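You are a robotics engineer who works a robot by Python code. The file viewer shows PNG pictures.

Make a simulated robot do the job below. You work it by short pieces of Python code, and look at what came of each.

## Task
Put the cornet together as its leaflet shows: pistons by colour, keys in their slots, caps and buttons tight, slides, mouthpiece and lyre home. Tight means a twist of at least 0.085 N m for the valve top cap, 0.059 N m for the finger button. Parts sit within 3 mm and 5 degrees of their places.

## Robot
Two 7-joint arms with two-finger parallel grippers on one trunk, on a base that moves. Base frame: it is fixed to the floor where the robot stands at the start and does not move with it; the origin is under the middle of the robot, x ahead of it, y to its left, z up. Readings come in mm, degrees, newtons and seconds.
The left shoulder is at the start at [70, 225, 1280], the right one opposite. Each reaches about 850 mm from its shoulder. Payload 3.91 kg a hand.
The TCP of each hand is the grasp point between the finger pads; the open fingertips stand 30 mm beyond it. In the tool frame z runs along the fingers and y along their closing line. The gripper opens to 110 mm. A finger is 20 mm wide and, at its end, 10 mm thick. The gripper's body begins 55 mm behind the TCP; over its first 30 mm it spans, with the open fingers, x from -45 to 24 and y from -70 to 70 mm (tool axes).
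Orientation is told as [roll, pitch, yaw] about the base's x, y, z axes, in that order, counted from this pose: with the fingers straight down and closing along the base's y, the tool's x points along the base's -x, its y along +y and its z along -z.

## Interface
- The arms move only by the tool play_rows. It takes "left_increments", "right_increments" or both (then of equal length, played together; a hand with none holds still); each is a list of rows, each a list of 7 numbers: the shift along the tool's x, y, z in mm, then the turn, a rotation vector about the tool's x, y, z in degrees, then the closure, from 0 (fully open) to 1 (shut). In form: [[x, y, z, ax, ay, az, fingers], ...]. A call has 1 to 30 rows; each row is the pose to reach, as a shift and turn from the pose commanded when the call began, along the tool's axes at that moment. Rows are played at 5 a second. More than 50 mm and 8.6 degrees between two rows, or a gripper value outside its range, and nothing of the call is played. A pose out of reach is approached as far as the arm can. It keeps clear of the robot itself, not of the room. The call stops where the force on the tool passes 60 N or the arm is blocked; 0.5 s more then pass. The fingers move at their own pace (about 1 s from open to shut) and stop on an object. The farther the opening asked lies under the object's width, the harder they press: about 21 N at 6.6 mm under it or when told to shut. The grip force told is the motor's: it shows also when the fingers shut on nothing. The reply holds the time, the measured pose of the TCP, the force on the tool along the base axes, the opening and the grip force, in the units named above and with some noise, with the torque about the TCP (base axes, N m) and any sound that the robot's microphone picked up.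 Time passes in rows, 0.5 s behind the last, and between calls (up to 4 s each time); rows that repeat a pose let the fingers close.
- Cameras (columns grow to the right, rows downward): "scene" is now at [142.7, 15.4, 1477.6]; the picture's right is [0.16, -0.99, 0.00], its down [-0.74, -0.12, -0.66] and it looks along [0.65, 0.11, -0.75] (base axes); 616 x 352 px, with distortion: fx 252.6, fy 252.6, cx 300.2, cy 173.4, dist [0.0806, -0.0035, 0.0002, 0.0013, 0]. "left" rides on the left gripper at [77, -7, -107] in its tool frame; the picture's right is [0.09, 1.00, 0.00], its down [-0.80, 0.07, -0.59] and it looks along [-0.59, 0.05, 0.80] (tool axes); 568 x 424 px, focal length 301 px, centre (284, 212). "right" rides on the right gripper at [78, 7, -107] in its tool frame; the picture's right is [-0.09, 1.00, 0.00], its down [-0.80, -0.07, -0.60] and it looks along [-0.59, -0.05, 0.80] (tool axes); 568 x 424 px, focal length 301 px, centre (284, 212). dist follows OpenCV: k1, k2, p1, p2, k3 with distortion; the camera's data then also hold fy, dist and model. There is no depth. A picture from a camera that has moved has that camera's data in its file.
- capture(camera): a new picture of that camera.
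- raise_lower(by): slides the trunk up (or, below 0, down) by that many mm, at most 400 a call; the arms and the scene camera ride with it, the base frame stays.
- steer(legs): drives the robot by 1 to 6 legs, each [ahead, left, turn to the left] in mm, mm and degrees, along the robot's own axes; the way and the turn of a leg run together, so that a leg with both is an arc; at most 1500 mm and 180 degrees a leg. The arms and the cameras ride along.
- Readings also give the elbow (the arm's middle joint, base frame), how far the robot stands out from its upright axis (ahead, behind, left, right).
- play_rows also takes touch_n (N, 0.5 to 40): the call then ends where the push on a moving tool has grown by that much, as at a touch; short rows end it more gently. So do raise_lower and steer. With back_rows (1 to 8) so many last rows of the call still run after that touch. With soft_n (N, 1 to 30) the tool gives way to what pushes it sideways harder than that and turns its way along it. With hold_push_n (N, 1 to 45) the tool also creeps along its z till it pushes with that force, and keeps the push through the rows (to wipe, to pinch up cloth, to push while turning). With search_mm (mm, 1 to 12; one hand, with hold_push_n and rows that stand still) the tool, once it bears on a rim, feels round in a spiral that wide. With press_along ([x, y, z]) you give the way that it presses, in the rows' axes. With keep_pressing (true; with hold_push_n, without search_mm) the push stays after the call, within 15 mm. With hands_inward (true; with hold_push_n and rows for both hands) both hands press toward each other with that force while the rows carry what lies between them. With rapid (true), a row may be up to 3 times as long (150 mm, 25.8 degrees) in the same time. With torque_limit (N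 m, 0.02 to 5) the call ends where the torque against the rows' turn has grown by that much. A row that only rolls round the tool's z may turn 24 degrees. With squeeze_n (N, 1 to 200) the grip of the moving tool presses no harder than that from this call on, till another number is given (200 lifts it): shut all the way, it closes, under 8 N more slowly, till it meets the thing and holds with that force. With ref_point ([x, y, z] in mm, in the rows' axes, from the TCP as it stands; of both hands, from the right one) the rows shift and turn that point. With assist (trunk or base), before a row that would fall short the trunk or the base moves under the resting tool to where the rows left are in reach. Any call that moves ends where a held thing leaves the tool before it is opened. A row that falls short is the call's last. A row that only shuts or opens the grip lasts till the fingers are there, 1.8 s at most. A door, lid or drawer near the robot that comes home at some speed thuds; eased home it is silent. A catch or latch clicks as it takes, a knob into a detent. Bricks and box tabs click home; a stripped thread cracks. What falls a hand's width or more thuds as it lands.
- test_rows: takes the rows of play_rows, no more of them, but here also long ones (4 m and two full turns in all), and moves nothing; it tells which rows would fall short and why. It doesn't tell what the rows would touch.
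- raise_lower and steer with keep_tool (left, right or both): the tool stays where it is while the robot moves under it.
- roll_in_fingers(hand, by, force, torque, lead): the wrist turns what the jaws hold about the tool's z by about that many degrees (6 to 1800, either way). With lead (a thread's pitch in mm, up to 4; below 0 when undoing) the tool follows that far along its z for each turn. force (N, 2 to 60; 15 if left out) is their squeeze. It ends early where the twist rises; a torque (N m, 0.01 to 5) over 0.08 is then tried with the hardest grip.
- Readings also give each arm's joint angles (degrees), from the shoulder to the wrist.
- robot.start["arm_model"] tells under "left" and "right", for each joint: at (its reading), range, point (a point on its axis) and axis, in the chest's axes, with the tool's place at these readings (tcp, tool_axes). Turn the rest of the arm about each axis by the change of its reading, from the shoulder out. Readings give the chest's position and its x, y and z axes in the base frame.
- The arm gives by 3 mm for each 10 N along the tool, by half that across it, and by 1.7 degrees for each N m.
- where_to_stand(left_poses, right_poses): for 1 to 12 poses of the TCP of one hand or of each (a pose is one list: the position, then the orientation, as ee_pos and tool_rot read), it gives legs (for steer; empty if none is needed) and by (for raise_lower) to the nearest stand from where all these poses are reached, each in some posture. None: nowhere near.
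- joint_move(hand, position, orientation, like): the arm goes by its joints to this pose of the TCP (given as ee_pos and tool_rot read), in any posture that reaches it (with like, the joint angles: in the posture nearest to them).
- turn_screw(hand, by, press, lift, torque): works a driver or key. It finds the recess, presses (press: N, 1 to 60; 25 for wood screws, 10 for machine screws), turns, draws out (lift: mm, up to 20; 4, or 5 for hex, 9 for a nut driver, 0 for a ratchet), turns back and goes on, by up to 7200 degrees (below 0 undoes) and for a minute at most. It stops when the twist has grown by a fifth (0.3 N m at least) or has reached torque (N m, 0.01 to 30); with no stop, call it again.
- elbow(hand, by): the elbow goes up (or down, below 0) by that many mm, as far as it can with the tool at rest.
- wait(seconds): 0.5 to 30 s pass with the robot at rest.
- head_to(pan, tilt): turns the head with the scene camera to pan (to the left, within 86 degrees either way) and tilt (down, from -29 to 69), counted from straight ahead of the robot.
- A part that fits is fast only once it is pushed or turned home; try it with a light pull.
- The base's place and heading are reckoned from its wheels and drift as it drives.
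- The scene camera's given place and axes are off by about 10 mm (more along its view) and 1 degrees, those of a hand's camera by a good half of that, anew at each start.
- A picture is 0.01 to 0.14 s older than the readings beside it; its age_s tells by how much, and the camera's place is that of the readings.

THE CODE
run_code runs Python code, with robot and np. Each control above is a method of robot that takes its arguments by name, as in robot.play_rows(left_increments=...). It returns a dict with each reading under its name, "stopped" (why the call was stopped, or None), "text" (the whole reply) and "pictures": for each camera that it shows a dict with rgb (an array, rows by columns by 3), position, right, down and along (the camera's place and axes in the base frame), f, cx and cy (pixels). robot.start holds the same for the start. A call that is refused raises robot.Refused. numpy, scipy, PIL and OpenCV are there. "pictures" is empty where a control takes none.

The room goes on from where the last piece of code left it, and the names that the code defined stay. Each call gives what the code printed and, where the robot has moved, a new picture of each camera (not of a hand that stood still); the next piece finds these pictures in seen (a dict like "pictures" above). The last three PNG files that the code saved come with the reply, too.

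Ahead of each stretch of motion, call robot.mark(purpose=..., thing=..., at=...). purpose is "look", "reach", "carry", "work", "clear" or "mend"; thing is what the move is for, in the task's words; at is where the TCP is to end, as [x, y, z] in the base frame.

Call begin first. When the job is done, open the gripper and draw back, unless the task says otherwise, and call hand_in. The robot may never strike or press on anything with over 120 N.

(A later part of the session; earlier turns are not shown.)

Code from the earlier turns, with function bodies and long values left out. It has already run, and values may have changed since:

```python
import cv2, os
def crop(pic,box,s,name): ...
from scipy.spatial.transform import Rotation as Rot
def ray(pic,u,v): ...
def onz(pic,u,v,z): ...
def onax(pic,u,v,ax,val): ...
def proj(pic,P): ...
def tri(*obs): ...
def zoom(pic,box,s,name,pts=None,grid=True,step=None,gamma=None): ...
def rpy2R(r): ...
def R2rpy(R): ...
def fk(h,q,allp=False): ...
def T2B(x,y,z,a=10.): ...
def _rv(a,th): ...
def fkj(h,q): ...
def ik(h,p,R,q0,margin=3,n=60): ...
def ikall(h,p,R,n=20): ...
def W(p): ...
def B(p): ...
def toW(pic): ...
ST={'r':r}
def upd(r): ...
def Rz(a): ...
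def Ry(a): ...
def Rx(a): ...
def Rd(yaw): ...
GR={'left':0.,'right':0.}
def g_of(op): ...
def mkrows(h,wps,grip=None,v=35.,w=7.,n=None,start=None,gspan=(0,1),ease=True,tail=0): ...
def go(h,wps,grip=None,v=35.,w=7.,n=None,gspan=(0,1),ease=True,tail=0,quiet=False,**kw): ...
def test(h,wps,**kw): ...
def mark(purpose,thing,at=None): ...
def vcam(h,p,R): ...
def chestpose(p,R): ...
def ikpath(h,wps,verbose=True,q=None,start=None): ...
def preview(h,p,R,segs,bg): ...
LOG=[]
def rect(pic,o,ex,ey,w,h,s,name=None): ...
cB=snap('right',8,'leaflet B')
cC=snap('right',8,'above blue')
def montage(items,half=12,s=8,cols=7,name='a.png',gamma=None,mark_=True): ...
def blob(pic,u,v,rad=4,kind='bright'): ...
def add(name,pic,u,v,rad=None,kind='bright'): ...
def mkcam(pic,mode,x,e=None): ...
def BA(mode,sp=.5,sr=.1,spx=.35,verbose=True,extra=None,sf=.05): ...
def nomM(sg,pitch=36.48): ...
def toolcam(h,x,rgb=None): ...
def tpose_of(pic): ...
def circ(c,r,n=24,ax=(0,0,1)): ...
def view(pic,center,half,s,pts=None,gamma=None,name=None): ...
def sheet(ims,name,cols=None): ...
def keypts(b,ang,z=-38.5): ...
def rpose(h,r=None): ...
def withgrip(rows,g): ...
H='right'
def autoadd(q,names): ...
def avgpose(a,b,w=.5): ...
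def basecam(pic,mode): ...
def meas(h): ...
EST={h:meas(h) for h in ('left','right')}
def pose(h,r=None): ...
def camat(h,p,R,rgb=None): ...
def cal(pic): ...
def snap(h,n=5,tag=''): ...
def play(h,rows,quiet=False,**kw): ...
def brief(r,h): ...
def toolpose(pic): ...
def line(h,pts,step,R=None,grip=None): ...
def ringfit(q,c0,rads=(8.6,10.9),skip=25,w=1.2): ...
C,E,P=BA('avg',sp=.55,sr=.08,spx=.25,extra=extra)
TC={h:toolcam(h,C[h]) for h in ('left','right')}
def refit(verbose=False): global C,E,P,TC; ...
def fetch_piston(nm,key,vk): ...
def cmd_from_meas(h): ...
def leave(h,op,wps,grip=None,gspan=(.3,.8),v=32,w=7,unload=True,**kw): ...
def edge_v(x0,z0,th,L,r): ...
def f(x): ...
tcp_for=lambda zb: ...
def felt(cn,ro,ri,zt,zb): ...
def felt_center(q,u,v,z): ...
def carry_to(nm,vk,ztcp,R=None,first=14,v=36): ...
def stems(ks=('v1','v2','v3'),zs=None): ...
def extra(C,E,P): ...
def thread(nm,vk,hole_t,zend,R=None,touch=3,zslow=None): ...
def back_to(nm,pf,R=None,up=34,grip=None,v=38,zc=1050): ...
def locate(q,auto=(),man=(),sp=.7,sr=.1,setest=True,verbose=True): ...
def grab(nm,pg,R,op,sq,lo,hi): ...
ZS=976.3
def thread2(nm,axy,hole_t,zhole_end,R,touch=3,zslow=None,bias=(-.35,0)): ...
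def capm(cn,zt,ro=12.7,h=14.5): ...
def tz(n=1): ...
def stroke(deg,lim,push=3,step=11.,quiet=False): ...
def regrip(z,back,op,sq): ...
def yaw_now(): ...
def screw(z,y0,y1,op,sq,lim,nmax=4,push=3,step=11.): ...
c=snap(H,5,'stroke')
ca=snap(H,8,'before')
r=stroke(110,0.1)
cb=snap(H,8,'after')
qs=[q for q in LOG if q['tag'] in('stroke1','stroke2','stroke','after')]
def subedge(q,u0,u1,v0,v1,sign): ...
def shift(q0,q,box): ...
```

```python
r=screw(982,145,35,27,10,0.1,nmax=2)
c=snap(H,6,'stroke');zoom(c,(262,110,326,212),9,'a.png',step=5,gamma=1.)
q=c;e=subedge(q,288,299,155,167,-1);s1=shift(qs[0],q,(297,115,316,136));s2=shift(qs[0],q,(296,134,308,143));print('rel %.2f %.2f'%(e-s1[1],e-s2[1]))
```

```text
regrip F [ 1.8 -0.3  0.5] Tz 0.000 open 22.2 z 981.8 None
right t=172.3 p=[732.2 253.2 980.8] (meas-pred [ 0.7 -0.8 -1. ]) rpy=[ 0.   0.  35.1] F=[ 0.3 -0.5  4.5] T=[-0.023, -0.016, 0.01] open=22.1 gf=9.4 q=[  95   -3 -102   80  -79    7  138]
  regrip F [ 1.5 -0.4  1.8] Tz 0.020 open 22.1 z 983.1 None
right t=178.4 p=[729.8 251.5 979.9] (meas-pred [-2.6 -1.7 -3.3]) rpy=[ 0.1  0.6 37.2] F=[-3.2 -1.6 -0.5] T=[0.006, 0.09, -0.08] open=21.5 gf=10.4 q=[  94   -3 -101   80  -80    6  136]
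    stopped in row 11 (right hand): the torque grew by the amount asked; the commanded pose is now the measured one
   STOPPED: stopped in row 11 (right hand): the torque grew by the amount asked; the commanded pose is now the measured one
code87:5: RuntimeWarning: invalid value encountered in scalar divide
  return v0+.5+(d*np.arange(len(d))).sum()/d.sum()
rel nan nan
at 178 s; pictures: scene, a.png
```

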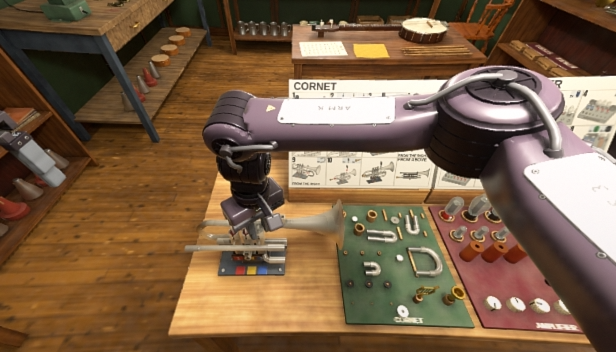

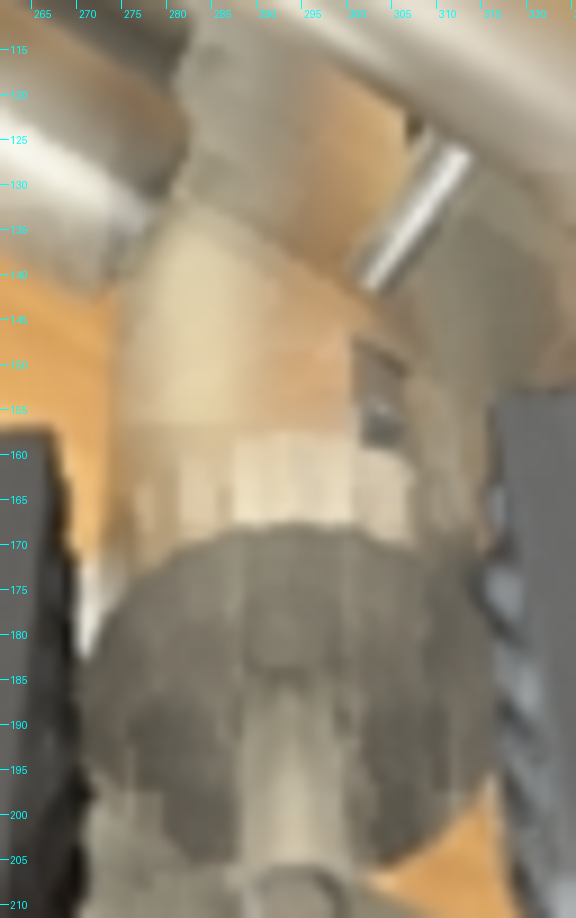

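```python
def recentre(axy,z,yaw,op,close=False,sq=200):
    p0,R0=EST[H];R=Rd(yaw);g=g_of(op)
    dt=R0.T@(np.r_[axy[:2],z]-p0);rvf=np.degrees(Rot.from_matrix(R0.T@R).as_rotvec())
    rows=[[0,0,0,0,0,0,g],[float(x) for x in dt]+[float(rvf[0]),float(rvf[1]),0,g]]
    n=int(np.ceil(abs(rvf[2])/22.));Rl=Rot.from_rotvec(np.radians([rvf[0],rvf[1],0]))
    for k in range(1,n+1):
        rows.append([float(x) for x in dt]+[float(x) for x in np.degrees((Rl*Rot.from_rotvec([0,0,np.radians(rvf[2])*k/n])).as_rotvec())]+[g])
    if close: rows.append(rows[-1][:6]+[1.])
    return play(H,rows,squeeze_n=sq)
mark('work','valve top cap',np.r_[P['v3'][:2],982])
r=recentre(P['v3'],982,100,29)
ca=snap(H,6,'before roll')
sheet([zoom(ca,(250,130,340,230),9,None,step=5,pts=proj(cal(ca),stems()))],'a.png')
print(onz(TC[H],293.5,202,5.5))
```

```text
right t=180.3 p=[732.1 254.  981.9] (meas-pred [ 0.4  1.2 -0.6]) rpy=[ -0.1   0.3 100.2] F=[-0.3  0.4  0.3] T=[0.012, 0.008, -0.02] open=29.3 gf=0.0 q=[ 106   -7 -115   84  -64   19   80]
[-0.54 -0.27  5.5 ]
at 180 s; pictures: scene, right, a.png
```

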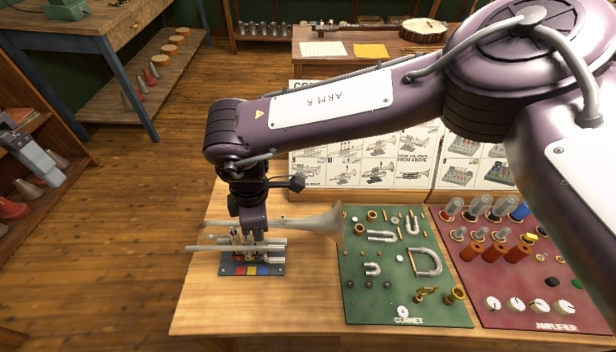

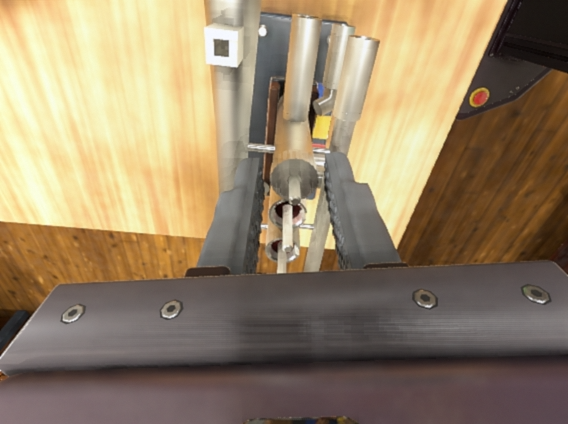

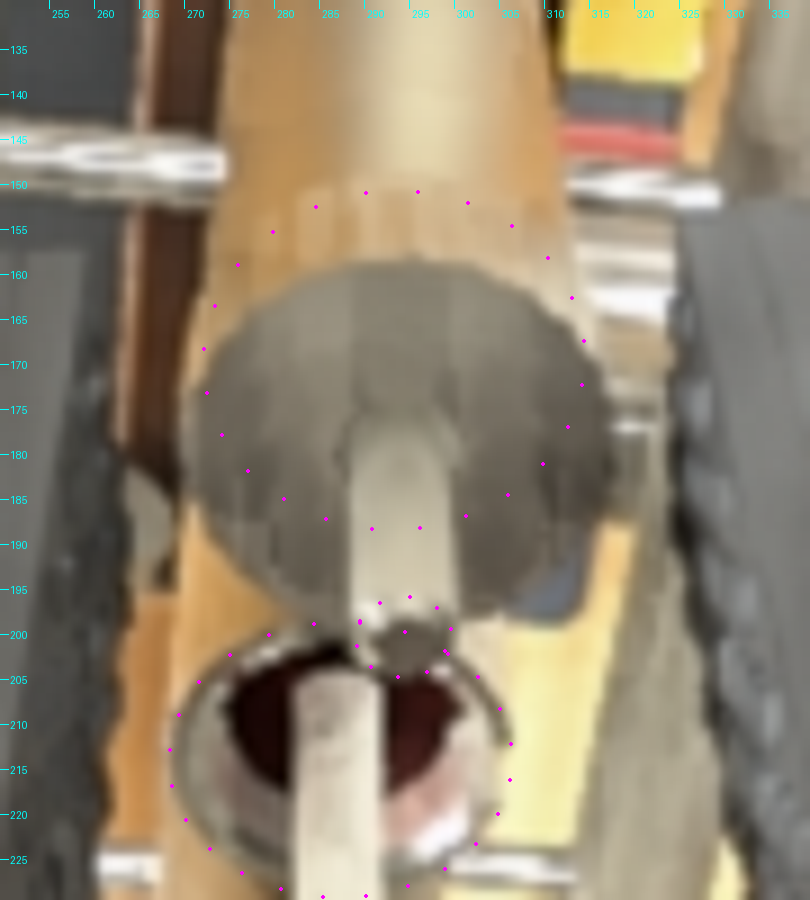

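```python
def roll(by,force,torque,lead=0.7):
    r=upd(robot.roll_in_fingers(hand=H,by=by,force=force,torque=torque,lead=lead))
    EST[H]=meas(H);GR[H]=g_of(r[H+'_opening']);ST['err']=0;brief(r,H);return r
mark('work','valve top cap',EST[H][0])
r=roll(30,15,0.11)
cb=snap(H,6,'after roll')
sheet([zoom(q,(255,135,335,215),10,None,step=5) for q in (ca,cb)],'a.png')
```

```text
right t=191.0 p=[732.4 254.7 982.6] (meas-pred 0) rpy=[-0.4  0.5 70.4] F=[ 0.3  0.9 -0.6] T=[0.005, 0.03, -0.03] open=34.8 gf=0.1 q=[ 102   -5 -110   82  -71   14  107]
    fingers rolled: 11.0 | strokes: 2 | stopped: the twist at the wrist rose to the torque asked for
   STOPPED: the twist at the wrist rose to the torque asked for
at 191 s; pictures: scene, right, a.png
```

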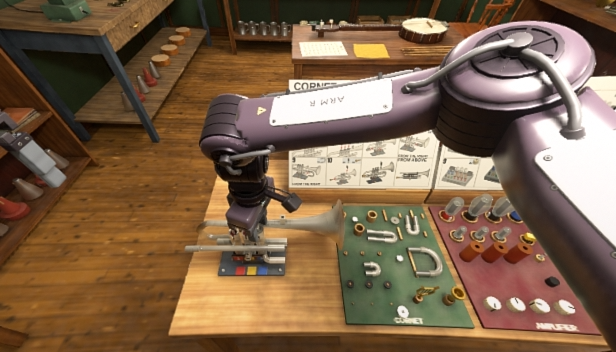

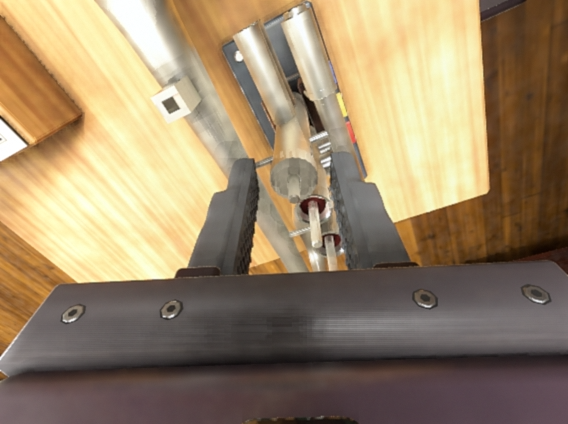

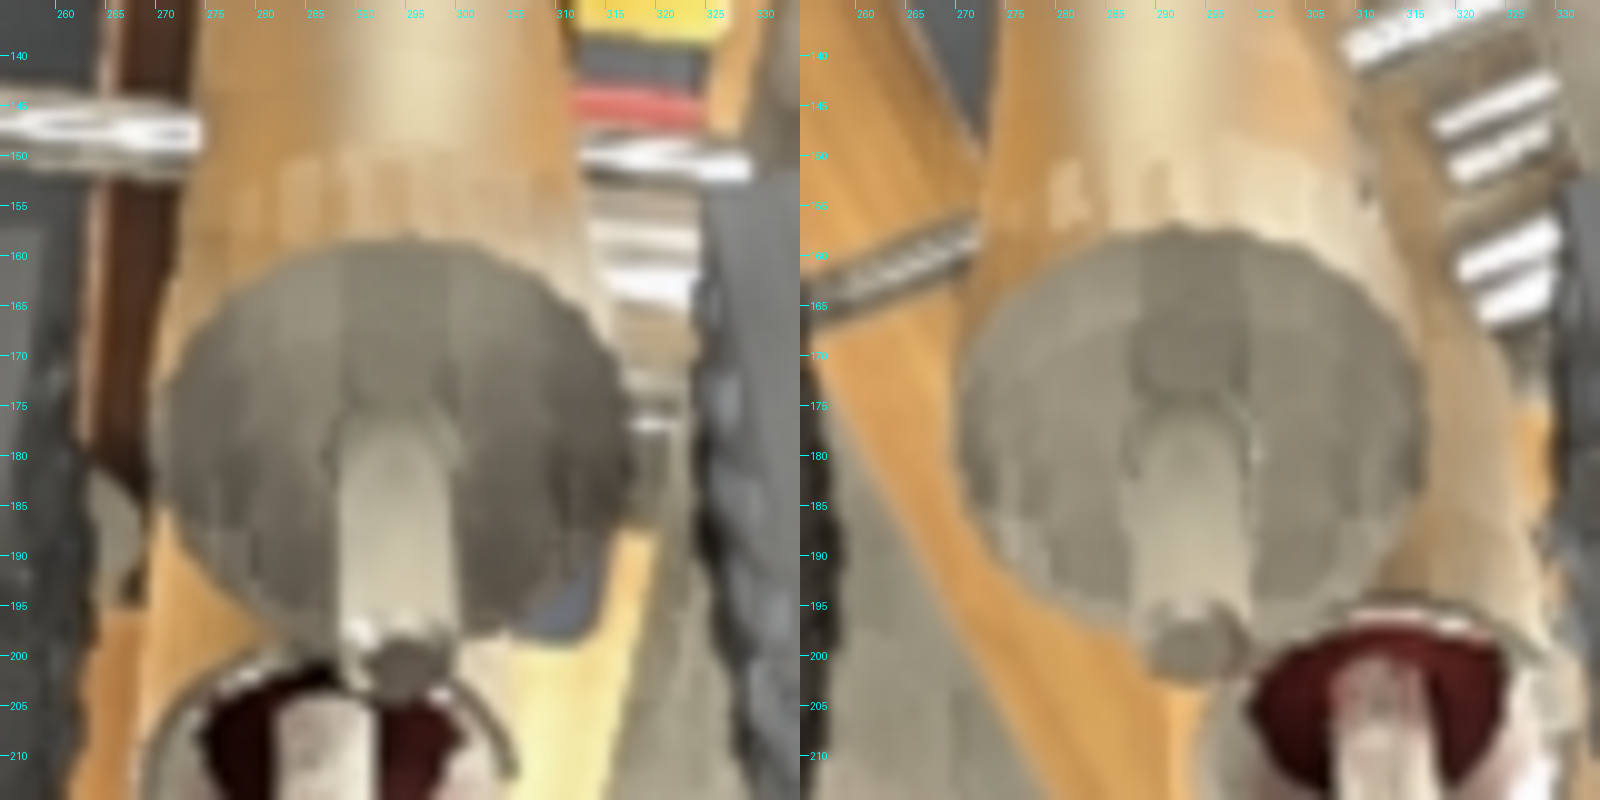

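```python
EST[H]=(EST[H][0],avgpose(EST[H],(EST[H][0],Rd(yaw_now())),.5)[1])
p0,R0=EST[H];RC=Rd(135);pf=np.r_[P['capA'][:2],868.]
wps=[(p0+[0,0,34],R0),([712,190,1045],Rd(85)),([655,40,1020],Rd(112)),([615,-58,940],Rd(133)),(pf,RC)]
ikpath(H,wps)
mark('reach','valve top cap',pf-[0,0,22])
go(H,wps,v=38,w=8,grip=g_of(36),gspan=(.2,.7))
c=snap(H,6,'over capA');cF=c
locate(cF,['blk3','blk2','pin3','pin2','btn1'])
zoom(c,(245,110,345,210),10,'a.png',step=5,gamma=1.,pts=proj(cal(c),capm(P['capA'],823.3,11.6,10)))
```

```text
[ 732.  255. 1017.] [-0.  0. 70.] q [ 105.   -5. -107.   82.  -74.   17.  106.] err 0.0 worst 0.1
[ 712  190 1045] [ 0.  0. 85.] q [ 110.    9. -106.   99.  -74.   18.   95.] err 0.1 worst 0.1
[ 655   40 1020] [  0.   0. 112.] q [ 115.   38. -116.  127.  -70.   10.   65.] err 0.0 worst 0.1
[615 -58 940] [  0.   0. 133.] q [ 111.   57. -132.  133.  -64.   -7.   26.] err 0.0 worst 0.1
[611. -71. 868.] [  0.   0. 135.] q [ 100.   55. -137.  125.  -54.  -16.   17.] err 0.2 worst 0.2
right t=195.1 p=[611.6 -71.8 867.6] (meas-pred [ 1.  -1.8 -0.8]) rpy=[ -0.    0.1 135. ] F=[-0.4  0.2 -0.9] T=[0.01, -0.002, 0.03] open=36.2 gf=0.1 q=[  92   60 -127  125  -60  -19   15]
located [612.4  -72.26 867.28] shift [ 0.8  -0.44 -0.31 -0.05 -0.01 -0.01] [('blk3', [-0.4, 0.2]), ('blk2', [-0.1, -0.2]), ('pin3', [0.3, 0.3]), ('pin2', [0.2, -0.5])]
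at 195 s; pictures: scene, right, a.png
```

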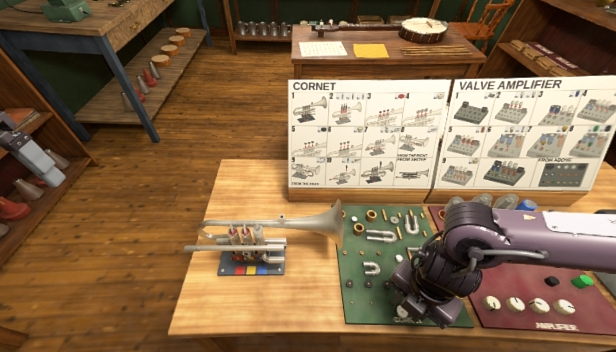

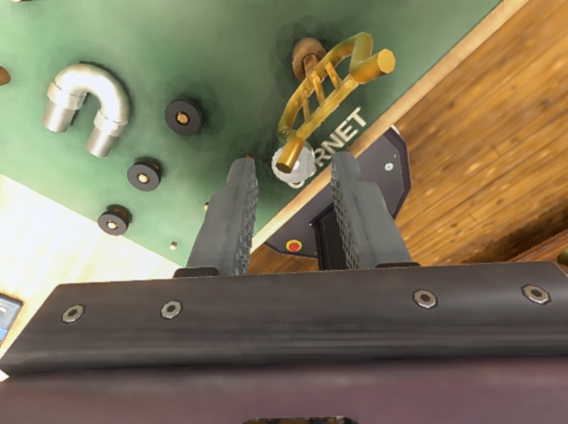

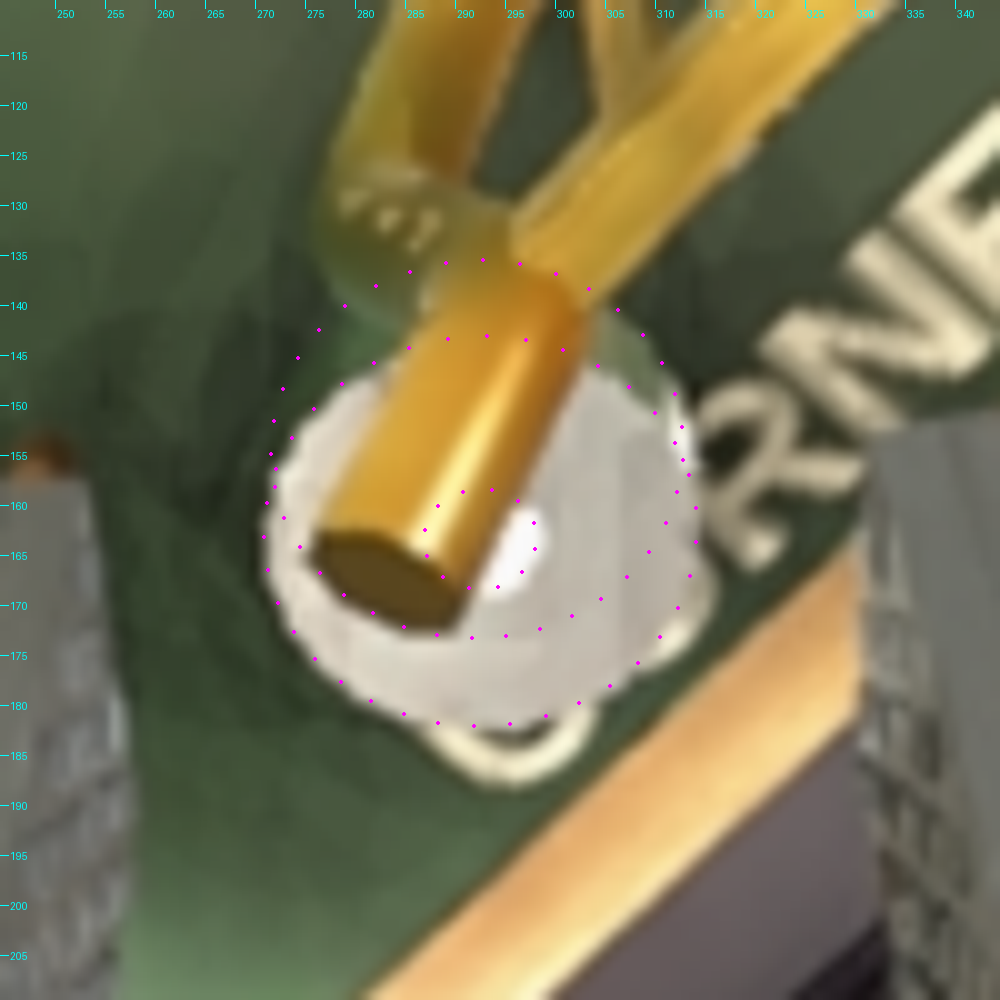

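```python
cLy=cF
cc=onz(cal(cF),292.6,163.5,823.3);print(cc,P['capA'])
grab('valve top cap',[cc[0],cc[1],846.2],RC,33,14,20,25)
cLy2=snap(H,5,'capA held');p0=EST[H][0]
R1_=Rd(145);t=np.r_[P['v1'][:2],ZS+6+15+22.9]
wps=[(p0+[0,0,30],RC),([612,-55,945],Rd(136)),([660,130,1025],Rd(140)),([t[0]-12,t[1]-18,1042],Rd(144)),(t,R1_)]
ikpath(H,wps)
mark('carry','valve top cap',t)
go(H,wps,v=36)
c=snap(H,8,'cap over v1');cG=c
zoom(cG,(255,40,395,215),8,'a.png',step=5,gamma=1.3,pts=proj(cal(cG),stems()))
```

```text
[611.01 -70.81 823.3 ] [611.05 -70.81 823.23]
right t=197.2 p=[611.1 -70.9 846.4] (meas-pred [ 0.2 -0.2  1. ]) rpy=[  0.   -0.  135.1] F=[ 0.5 -0.8  0.8] T=[0.001, -0.051, -0.02] open=21.0 gf=12.5 q=[  87   59 -125  122  -57  -20   13]
[611. -71. 876.] [  0.   0. 135.] q [  91.   60. -124.  125.  -62.  -18.   15.] err 0.0 worst 0.0
[612 -55 945] [  0.   0. 136.] q [ 100.   61. -118.  133.  -72.   -9.   24.] err 0.2 worst 0.2
[ 660  130 1025] [  0.   0. 140.] q [ 104.   21. -102.  116.  -78.    9.   44.] err 0.0 worst 0.2
[ 720.  292. 1042.] [  0.   0. 144.] q [ 106.  -11. -103.   76.  -78.   19.   33.] err 0.0 worst 0.2
[ 732.  310. 1020.] [  0.   0. 145.] q [ 103.  -16. -106.   68.  -76.   19.   29.] err 0.1 worst 0.2
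right t=201.8 p=[ 731.2  310.3 1021.4] (meas-pred [-1.1  1.1  2.3]) rpy=[ -0.    0.1 145. ] F=[-0.5  0.6  0.2] T=[-0.003, -0.02, 0.05] open=21.0 gf=12.4 q=[ 109  -16 -112   73  -69   25   35]
at 202 s; pictures: scene, right, a.png
```

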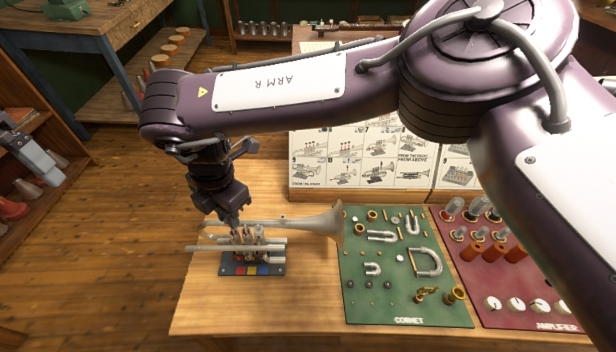

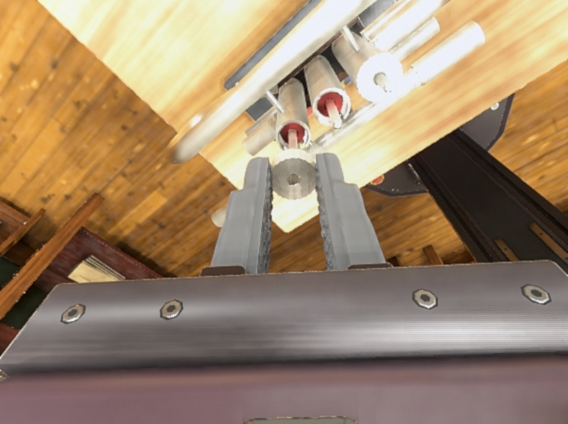

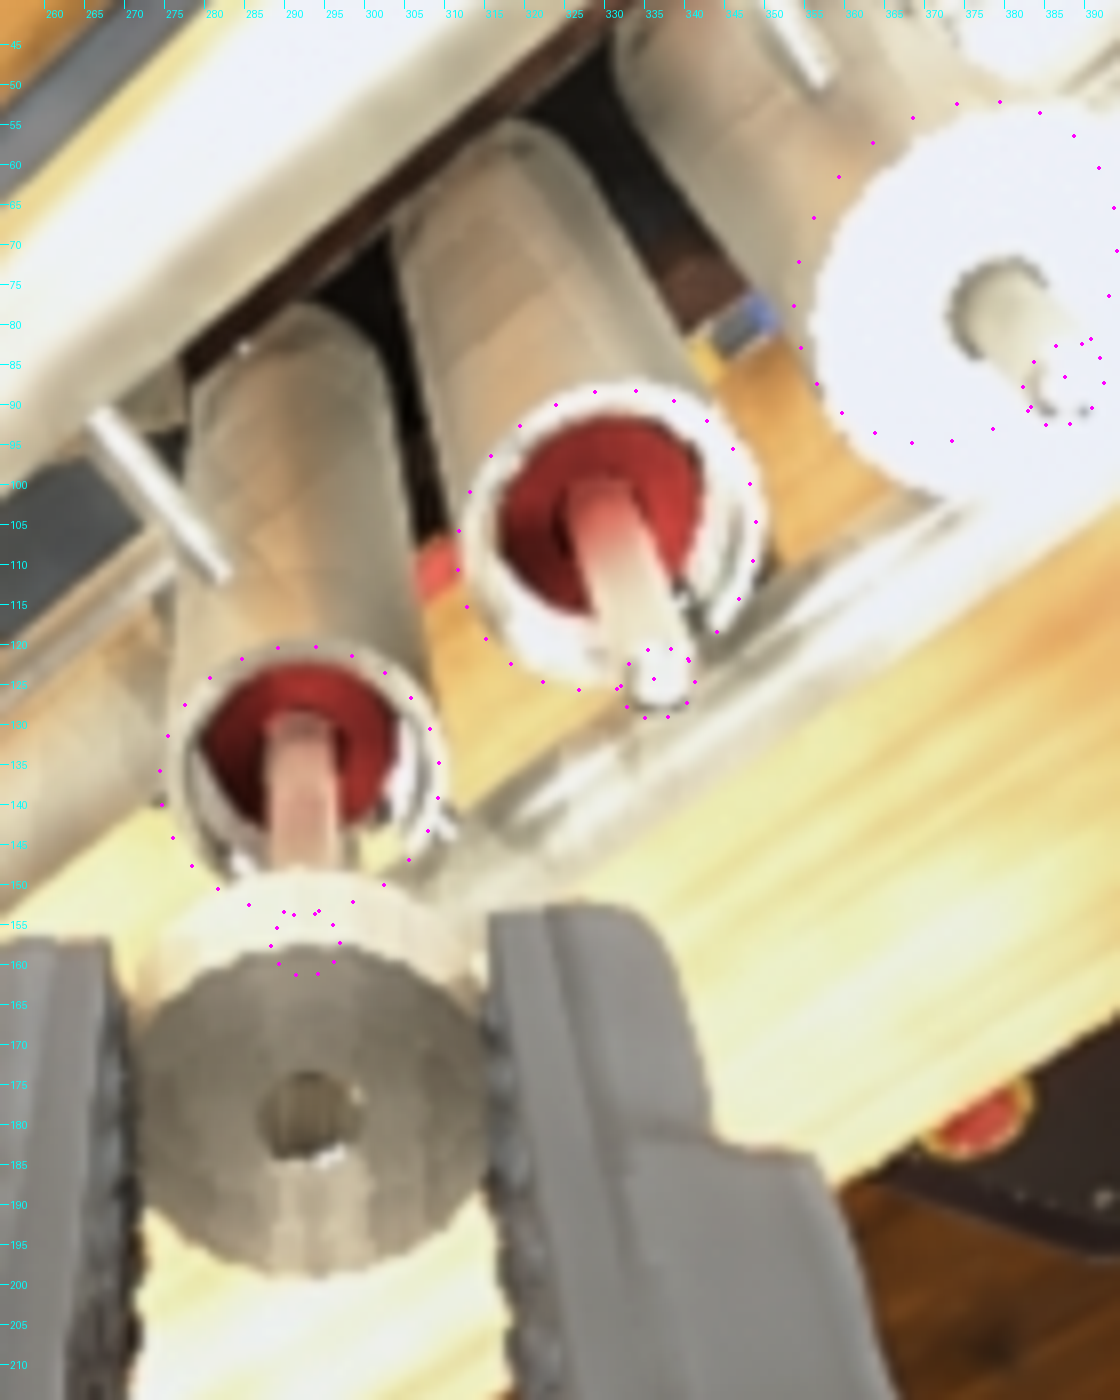

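```python
locate(cG,[],[(P['v1'],(292.3,137.0)),(P['v2'],(330.8,107.1)),(P['st2'],(337,124.3))])
hole=onz(TC[H],293.2,179.2,23.1);print(hole)
r=thread2('valve top cap',(P['v1']+P['st1'])/2,hole,955,R1_,touch=4,zslow=983,bias=(-.2,-.2))
c=snap(H,5,'cap on v1');zoom(c,(245,115,345,235),9,'a.png',step=5,gamma=1.,pts=proj(cal(c),stems()))
print(robot.test_rows(right_increments=[[0,0,0,0,0,22.*k,1.] for k in range(1,6)])['text'])
```

```text
located [ 731.11  310.79 1021.4 ] shift [-0.09  0.45 -0.04  0.    0.01  0.  ] [('m', [0.1, -0.0]), ('m', [0.1, 0.0]), ('m', [-0.2, 0.0])]
[ 0.44  0.01 23.1 ]
right t=205.0 p=[731.  310.6 984.9] (meas-pred [-0.2  0.7  6.8]) rpy=[ -0.2   0.3 145. ] F=[ 1.9 -0.1 -1.1] T=[-0.002, -0.071, 0.0] open=21.0 gf=11.9 q=[ 105  -17 -114   72  -67   22   35]
    stopped in row 14 (right hand): the force on the tool changed by as much as was asked; the commanded pose now lies on the row's line, as far along as the tool got
   STOPPED: stopped in row 14 (right hand): the force on the tool changed by as much as was asked; the commanded pose now lies on the row's line, as far along as the tool got
every row is in reach
at 205 s; pictures: scene, right, a.png
```

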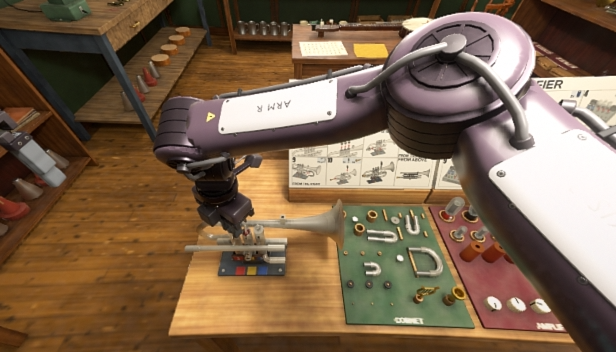

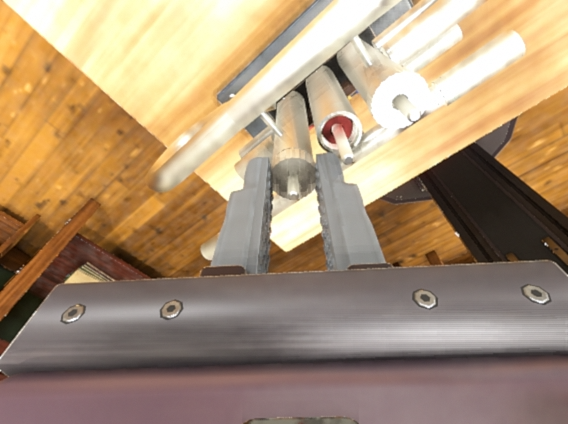

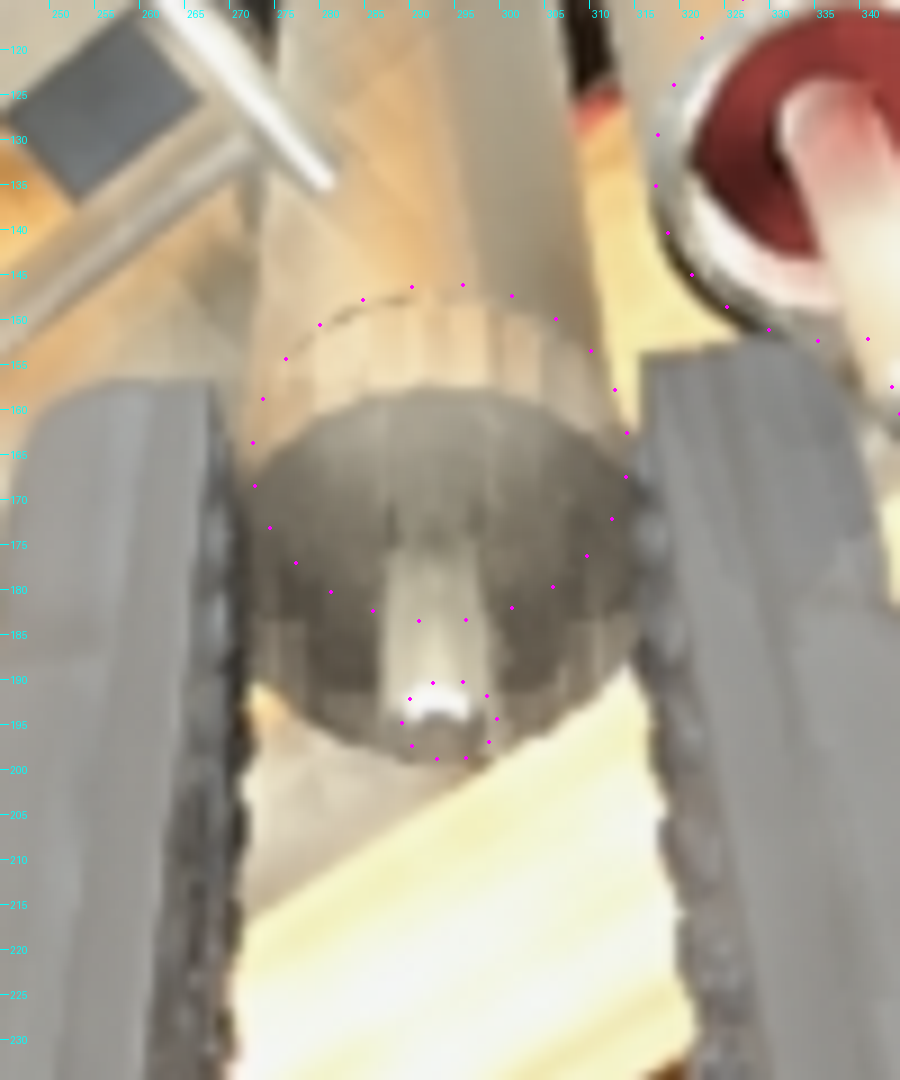

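```python
def regrip(z,back,op,sq,k=.17):
    F=W(ST['r'][H+'_ft_force']);p0,R0=EST[H]
    d=np.r_[np.clip(F[:2]*k,-.9,.9),F[2]*.4+np.clip((z-p0[2])*.6,-1.5,1.5)]
    dt=[float(x) for x in R0.T@d];n=int(np.ceil(back/23.5));g=g_of(op)
    rows=[dt+[0,0,0,g]]+[dt+[0,0,-back*k_/n,g] for k_ in range(1,n+1)]
    rows.append(rows[-1][:6]+[1.])
    return play(H,rows,quiet=True,squeeze_n=sq)
def stroke(deg,lim,push=3,step=11.,quiet=False,**kw):
    n=int(np.ceil(deg/step));rows=[[0,0,0,0,0,deg*k/n,1.] for k in range(1,n+1)]
    return play(H,rows,hold_push_n=push,torque_limit=lim,quiet=quiet,**kw)
def screw(z,deg,op,sq,lim,nmax=4,push=3,step=11.,dz=0):
    for k in range(nmax):
        r=regrip(z+dz*k,deg,op,sq)
        if r['stopped']: return r
        r=stroke(deg,lim,push,step,quiet=True)
        print(' stroke',k,'F',W(r[H+'_ft_force']).round(1),'Tz %.2f'%tz(),'open',r[H+'_opening'],'p',EST[H][0].round(1),'yaw %.1f'%yaw_now(),r['stopped'])
        if r['stopped'] or np.linalg.norm(W(r[H+'_ft_force'])[:2])>6: return r
    return r
mark('work','valve top cap',EST[H][0])
r=stroke(110,0.09,4,14,squeeze_n=10)
if not r['stopped']: r=screw(983.6,110,27,10,0.09,nmax=4,step=18.5,dz=-.2)
c=snap(H,5,'v1 stroke');zoom(c,(245,115,345,235),9,'a.png',step=5,gamma=1.,pts=proj(cal(c),stems()))
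```

```text
right t=207.1 p=[731.8 310.4 984.8] (meas-pred [ 0.8 -0.2 -0.1]) rpy=[-0.2 -0.6 35.3] F=[4.3 0.2 4.6] T=[0.042, -0.109, 0.01] open=21.1 gf=10.5 q=[ 91 -14 -97  66 -84   3 134]
 stroke 0 F [1.5 1.1 2.4] Tz 0.05 open 22.3 p [731.6 310.3 984. ] yaw 35.3 None
 stroke 1 F [-0.7 -1.5  2.4] Tz 0.03 open 21.2 p [731.7 310.  983.5] yaw 34.9 None
 stroke 2 F [-1.3 -0.5  3.2] Tz 0.02 open 22.4 p [732.5 310.  983.4] yaw 35.1 None
 stroke 3 F [0.7 2.2 1.3] Tz 0.03 open 22.5 p [731.7 309.6 982.8] yaw 35.0 None
at 226 s; pictures: scene, right, a.png
```

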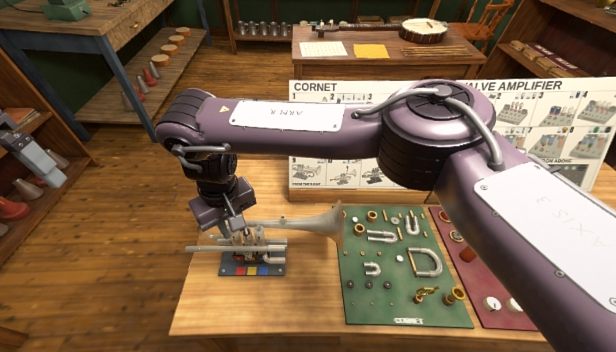

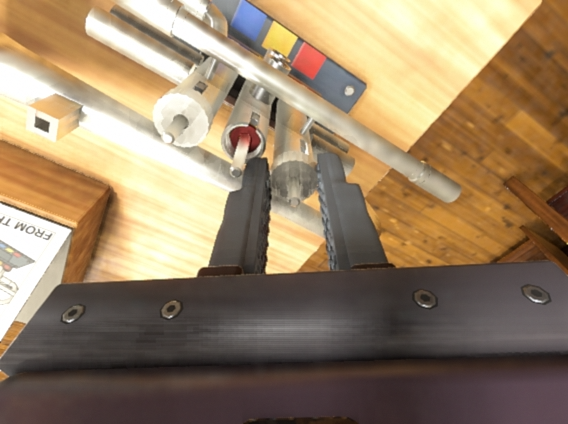

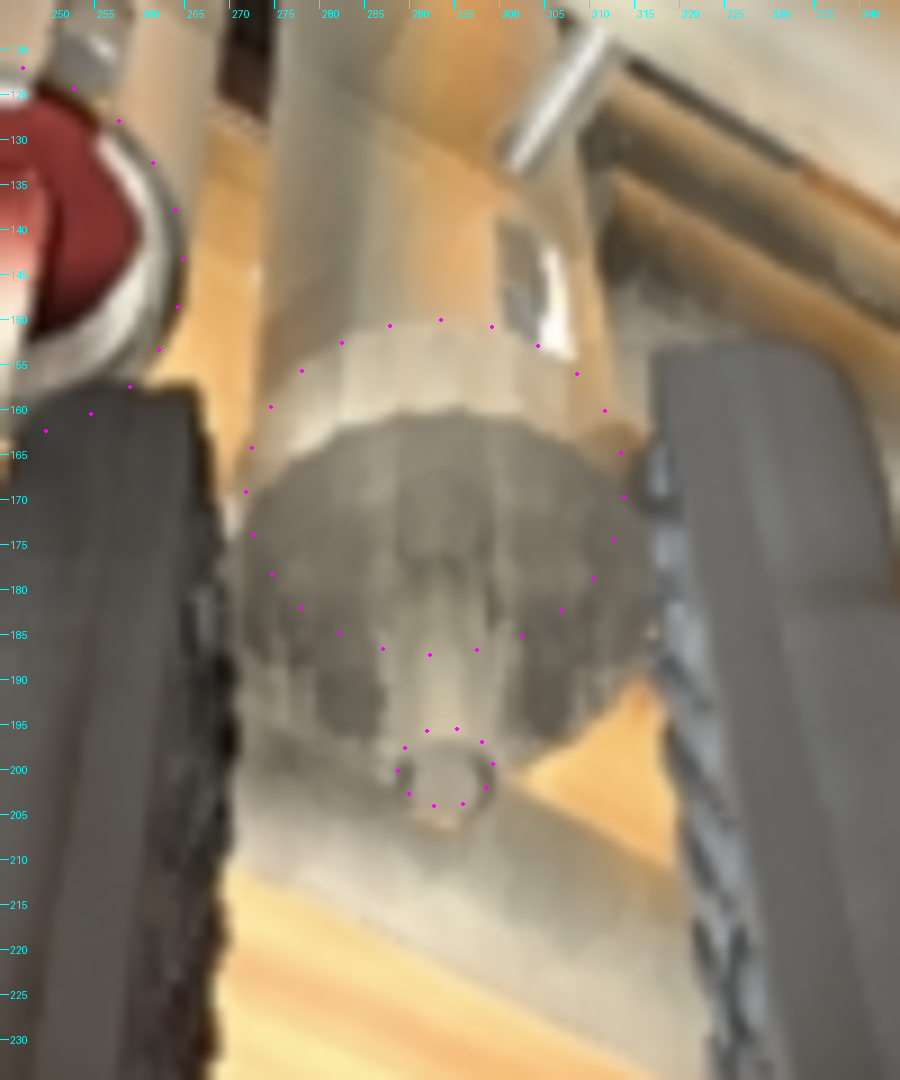

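```python
r=screw(982.8,110,27,10,0.08,nmax=4,step=18.5,dz=-.15)
if not r['stopped']: r=screw(982.2,110,27,10,0.075,nmax=3,step=11)
brief(r,H)
c=snap(H,5,'v1 stroke');zoom(c,(245,115,345,235),9,'a.png',step=5,gamma=1.,pts=proj(cal(c),stems()))
```

```text
stroke 0 F [-1.2 -0.2  2.9] Tz 0.01 open 20.8 p [731.7 310.1 981.2] yaw 35.0 None
 stroke 1 F [-0.5 -0.3  1.5] Tz 0.05 open 22.2 p [732.5 309.8 982.4] yaw 35.0 None
 stroke 2 F [-0.1  3.6  4.1] Tz 0.02 open 21.9 p [731.8 309.8 981.6] yaw 35.0 None
 stroke 3 F [0.2 0.9 3.2] Tz 0.03 open 20.7 p [731.8 309.4 983.3] yaw 35.0 None
 stroke 0 F [-0.7 -1.6  3. ] Tz -0.10 open 21.0 p [732.  309.6 979.9] yaw 34.8 None
right t=253.8 p=[730.4 310.6 981.4] (meas-pred [-1.5  1.1 -1.1]) rpy=[  0.1   0.1 117.9] F=[-0.6  0.1 -0.7] T=[-0.016, 0.023, -0.07] open=20.8 gf=9.6 q=[ 104  -17 -115   71  -66   22   62]
    stopped in row 3 (right hand): the torque grew by the amount asked; the commanded pose is now the measured one
   STOPPED: stopped in row 3 (right hand): the torque grew by the amount asked; the commanded pose is now the measured one
 stroke 1 F [-0.6  0.1 -0.7] Tz -0.07 open 20.8 p [730.4 310.6 981.4] yaw 117.9 stopped in row 3 (right hand): the torque grew by the amount asked; the commanded pose is now the measured one
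right t=253.8 p=[730.4 310.6 981.4] (meas-pred [-1.5  1.1 -1.1]) rpy=[  0.1   0.1 117.9] F=[-0.6  0.1 -0.7] T=[-0.016, 0.023, -0.07] open=20.8 gf=9.6 q=[ 104  -17 -115   71  -66   22   62]
    stopped in row 3 (right hand): the torque grew by the amount asked; the commanded pose is now the measured one
   STOPPED: stopped in row 3 (right hand): the torque grew by the amount asked; the commanded pose is now the measured one
at 254 s; pictures: scene, right, a.png
```

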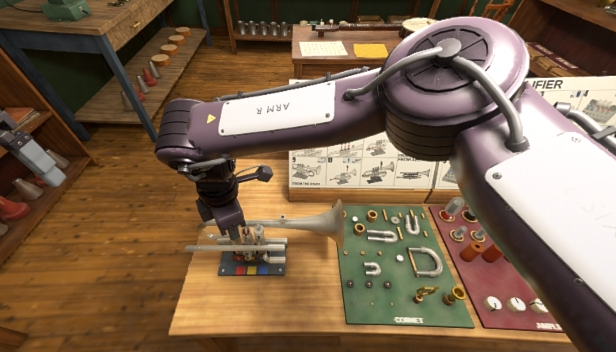

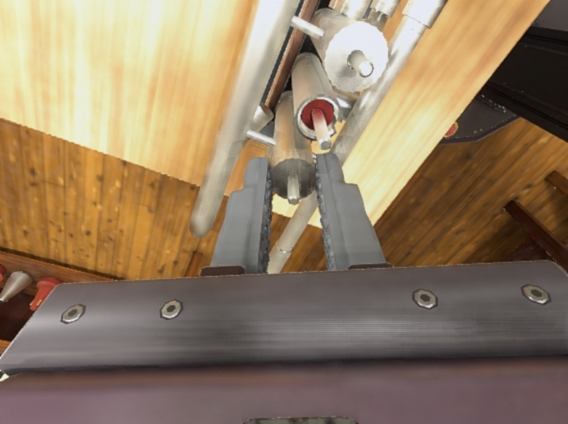

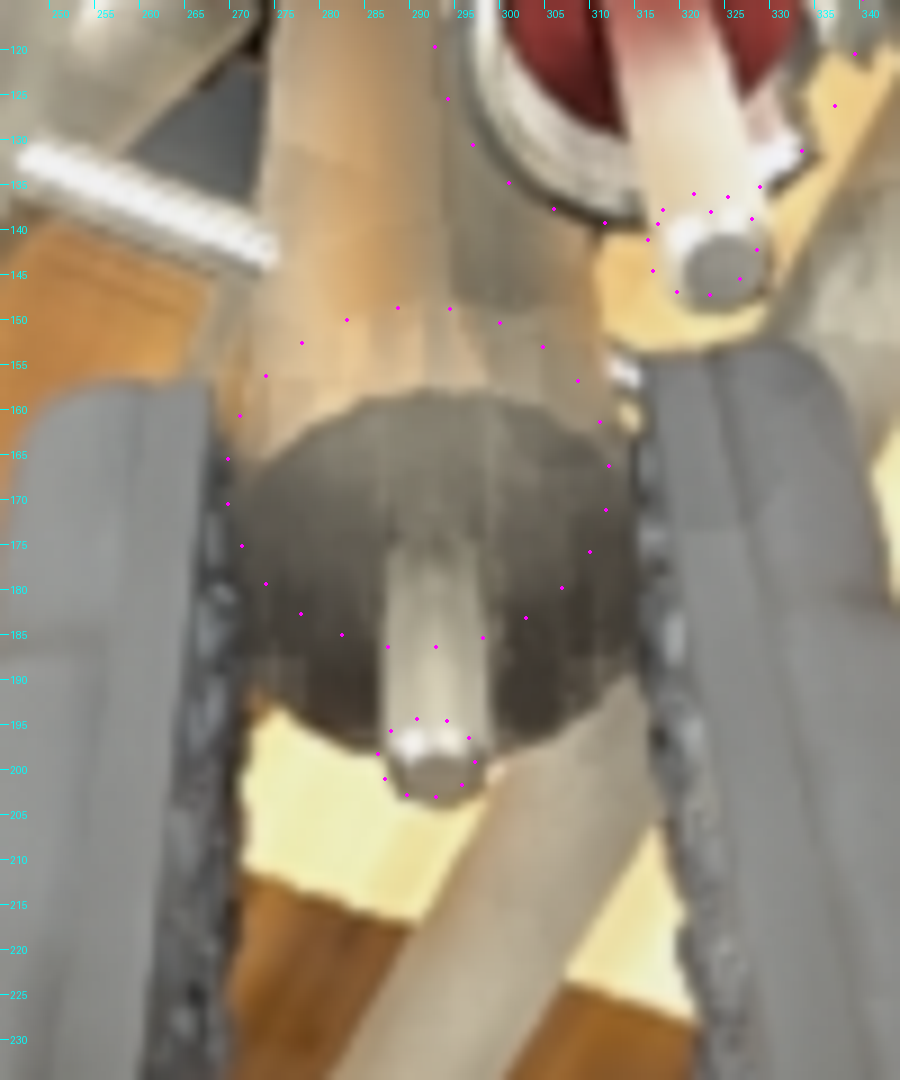

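```python
mark('work','valve top cap',EST[H][0])
r=roll(30,15,0.11)
cb=snap(H,6,'after roll v1')
zoom(cb,(245,40,345,235),7,'a.png',step=5)
```

```text
right t=264.4 p=[731.8 312.  981.8] (meas-pred 0) rpy=[  0.4   0.1 109.3] F=[ 0.  -0.4  0.4] T=[0.002, 0.01, 0.02] open=32.8 gf=0.1 q=[ 103  -17 -113   70  -69   21   69]
    fingers rolled: 2.0 | strokes: 2 | stopped: the twist at the wrist rose to the torque asked for
   STOPPED: the twist at the wrist rose to the torque asked for
at 264 s; pictures: scene, right, a.png
```

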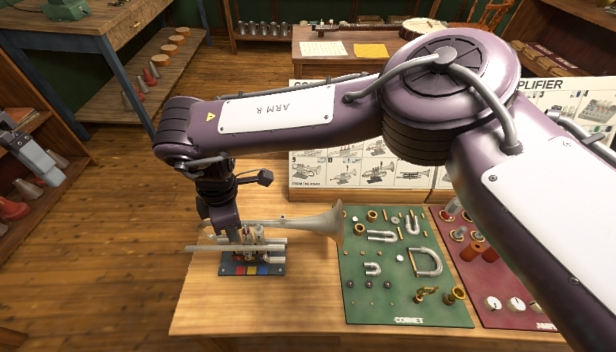

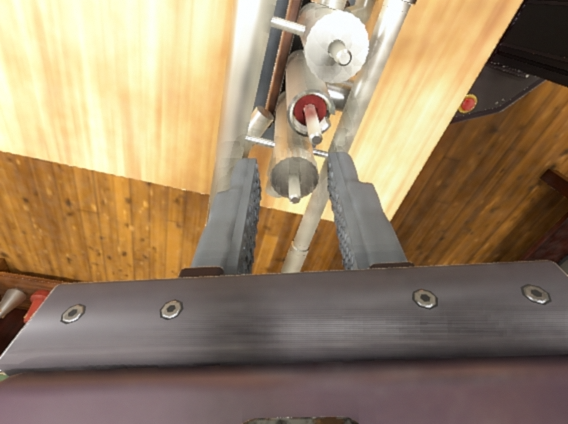

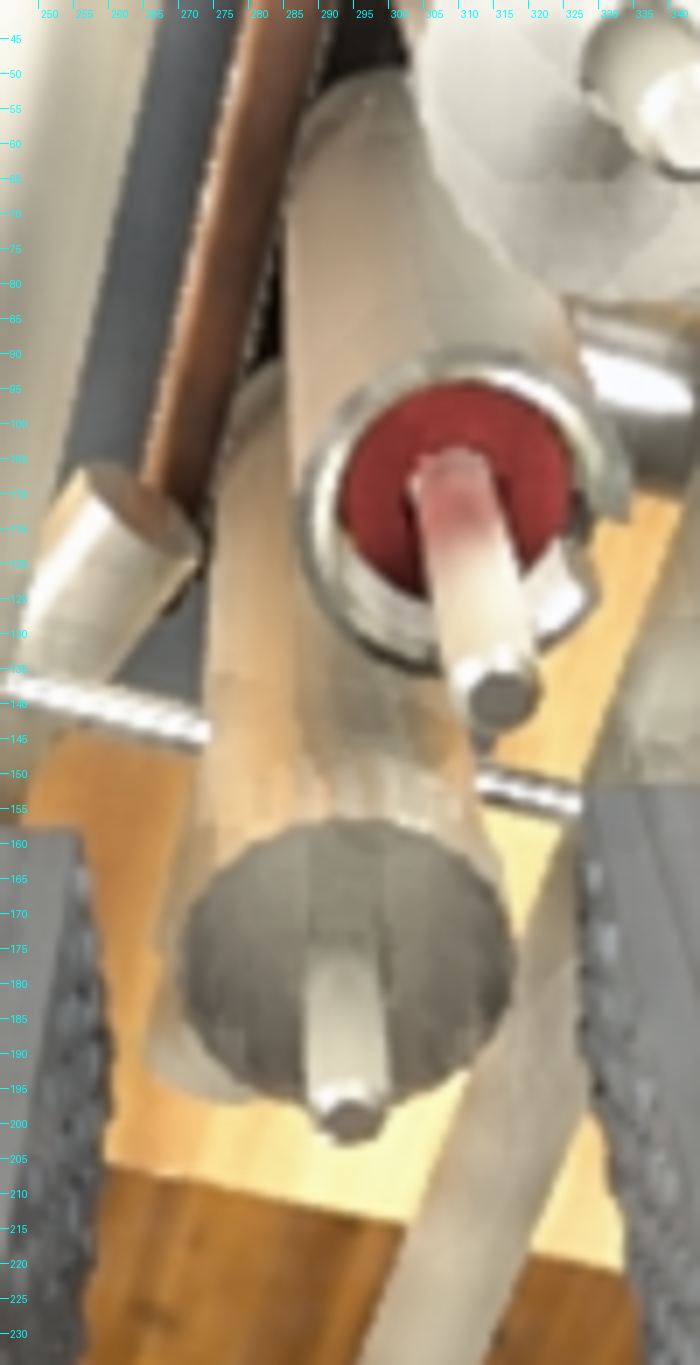

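```python
b,c7,c8=cal(cB),cal(cC),cal(LOG[8])
A1,e=tri((b,231.3,30.5),(c7,430,73.5),(c8,501.5,104));print('leaf mp',A1,e)
sheet([zoom(cB,(180,0,310,150),5,None),zoom(cC,(370,40,500,190),5,None),zoom(LOG[8],(420,60,550,210),5,None)],'a.png')
for nm,ob in dict(bar1a=((b,119.5,122),(c7,287,137.5)),bar1b=((b,155,112.5),(c7,323.5,135)),bar2b=((b,109,154.5),(c7,267.5,163)),bar3a=((b,145,157.5),(c7,299.5,175.5))).items(): print(nm,*tri(*ob))
```

```text
leaf mp [941.69 -22.8  909.65] [0.18, 0.19, 0.26]
bar1a [849.66 -94.72 816.63] [0.13, 0.13]
bar1b [886.4  -94.36 819.36] [0.36, 0.36]
bar2b [ 827.13 -121.91  817.39] [0.59, 0.59]
bar3a [ 859.98 -138.37  818.61] [0.13, 0.13]
at 264 s; pictures: a.png
```

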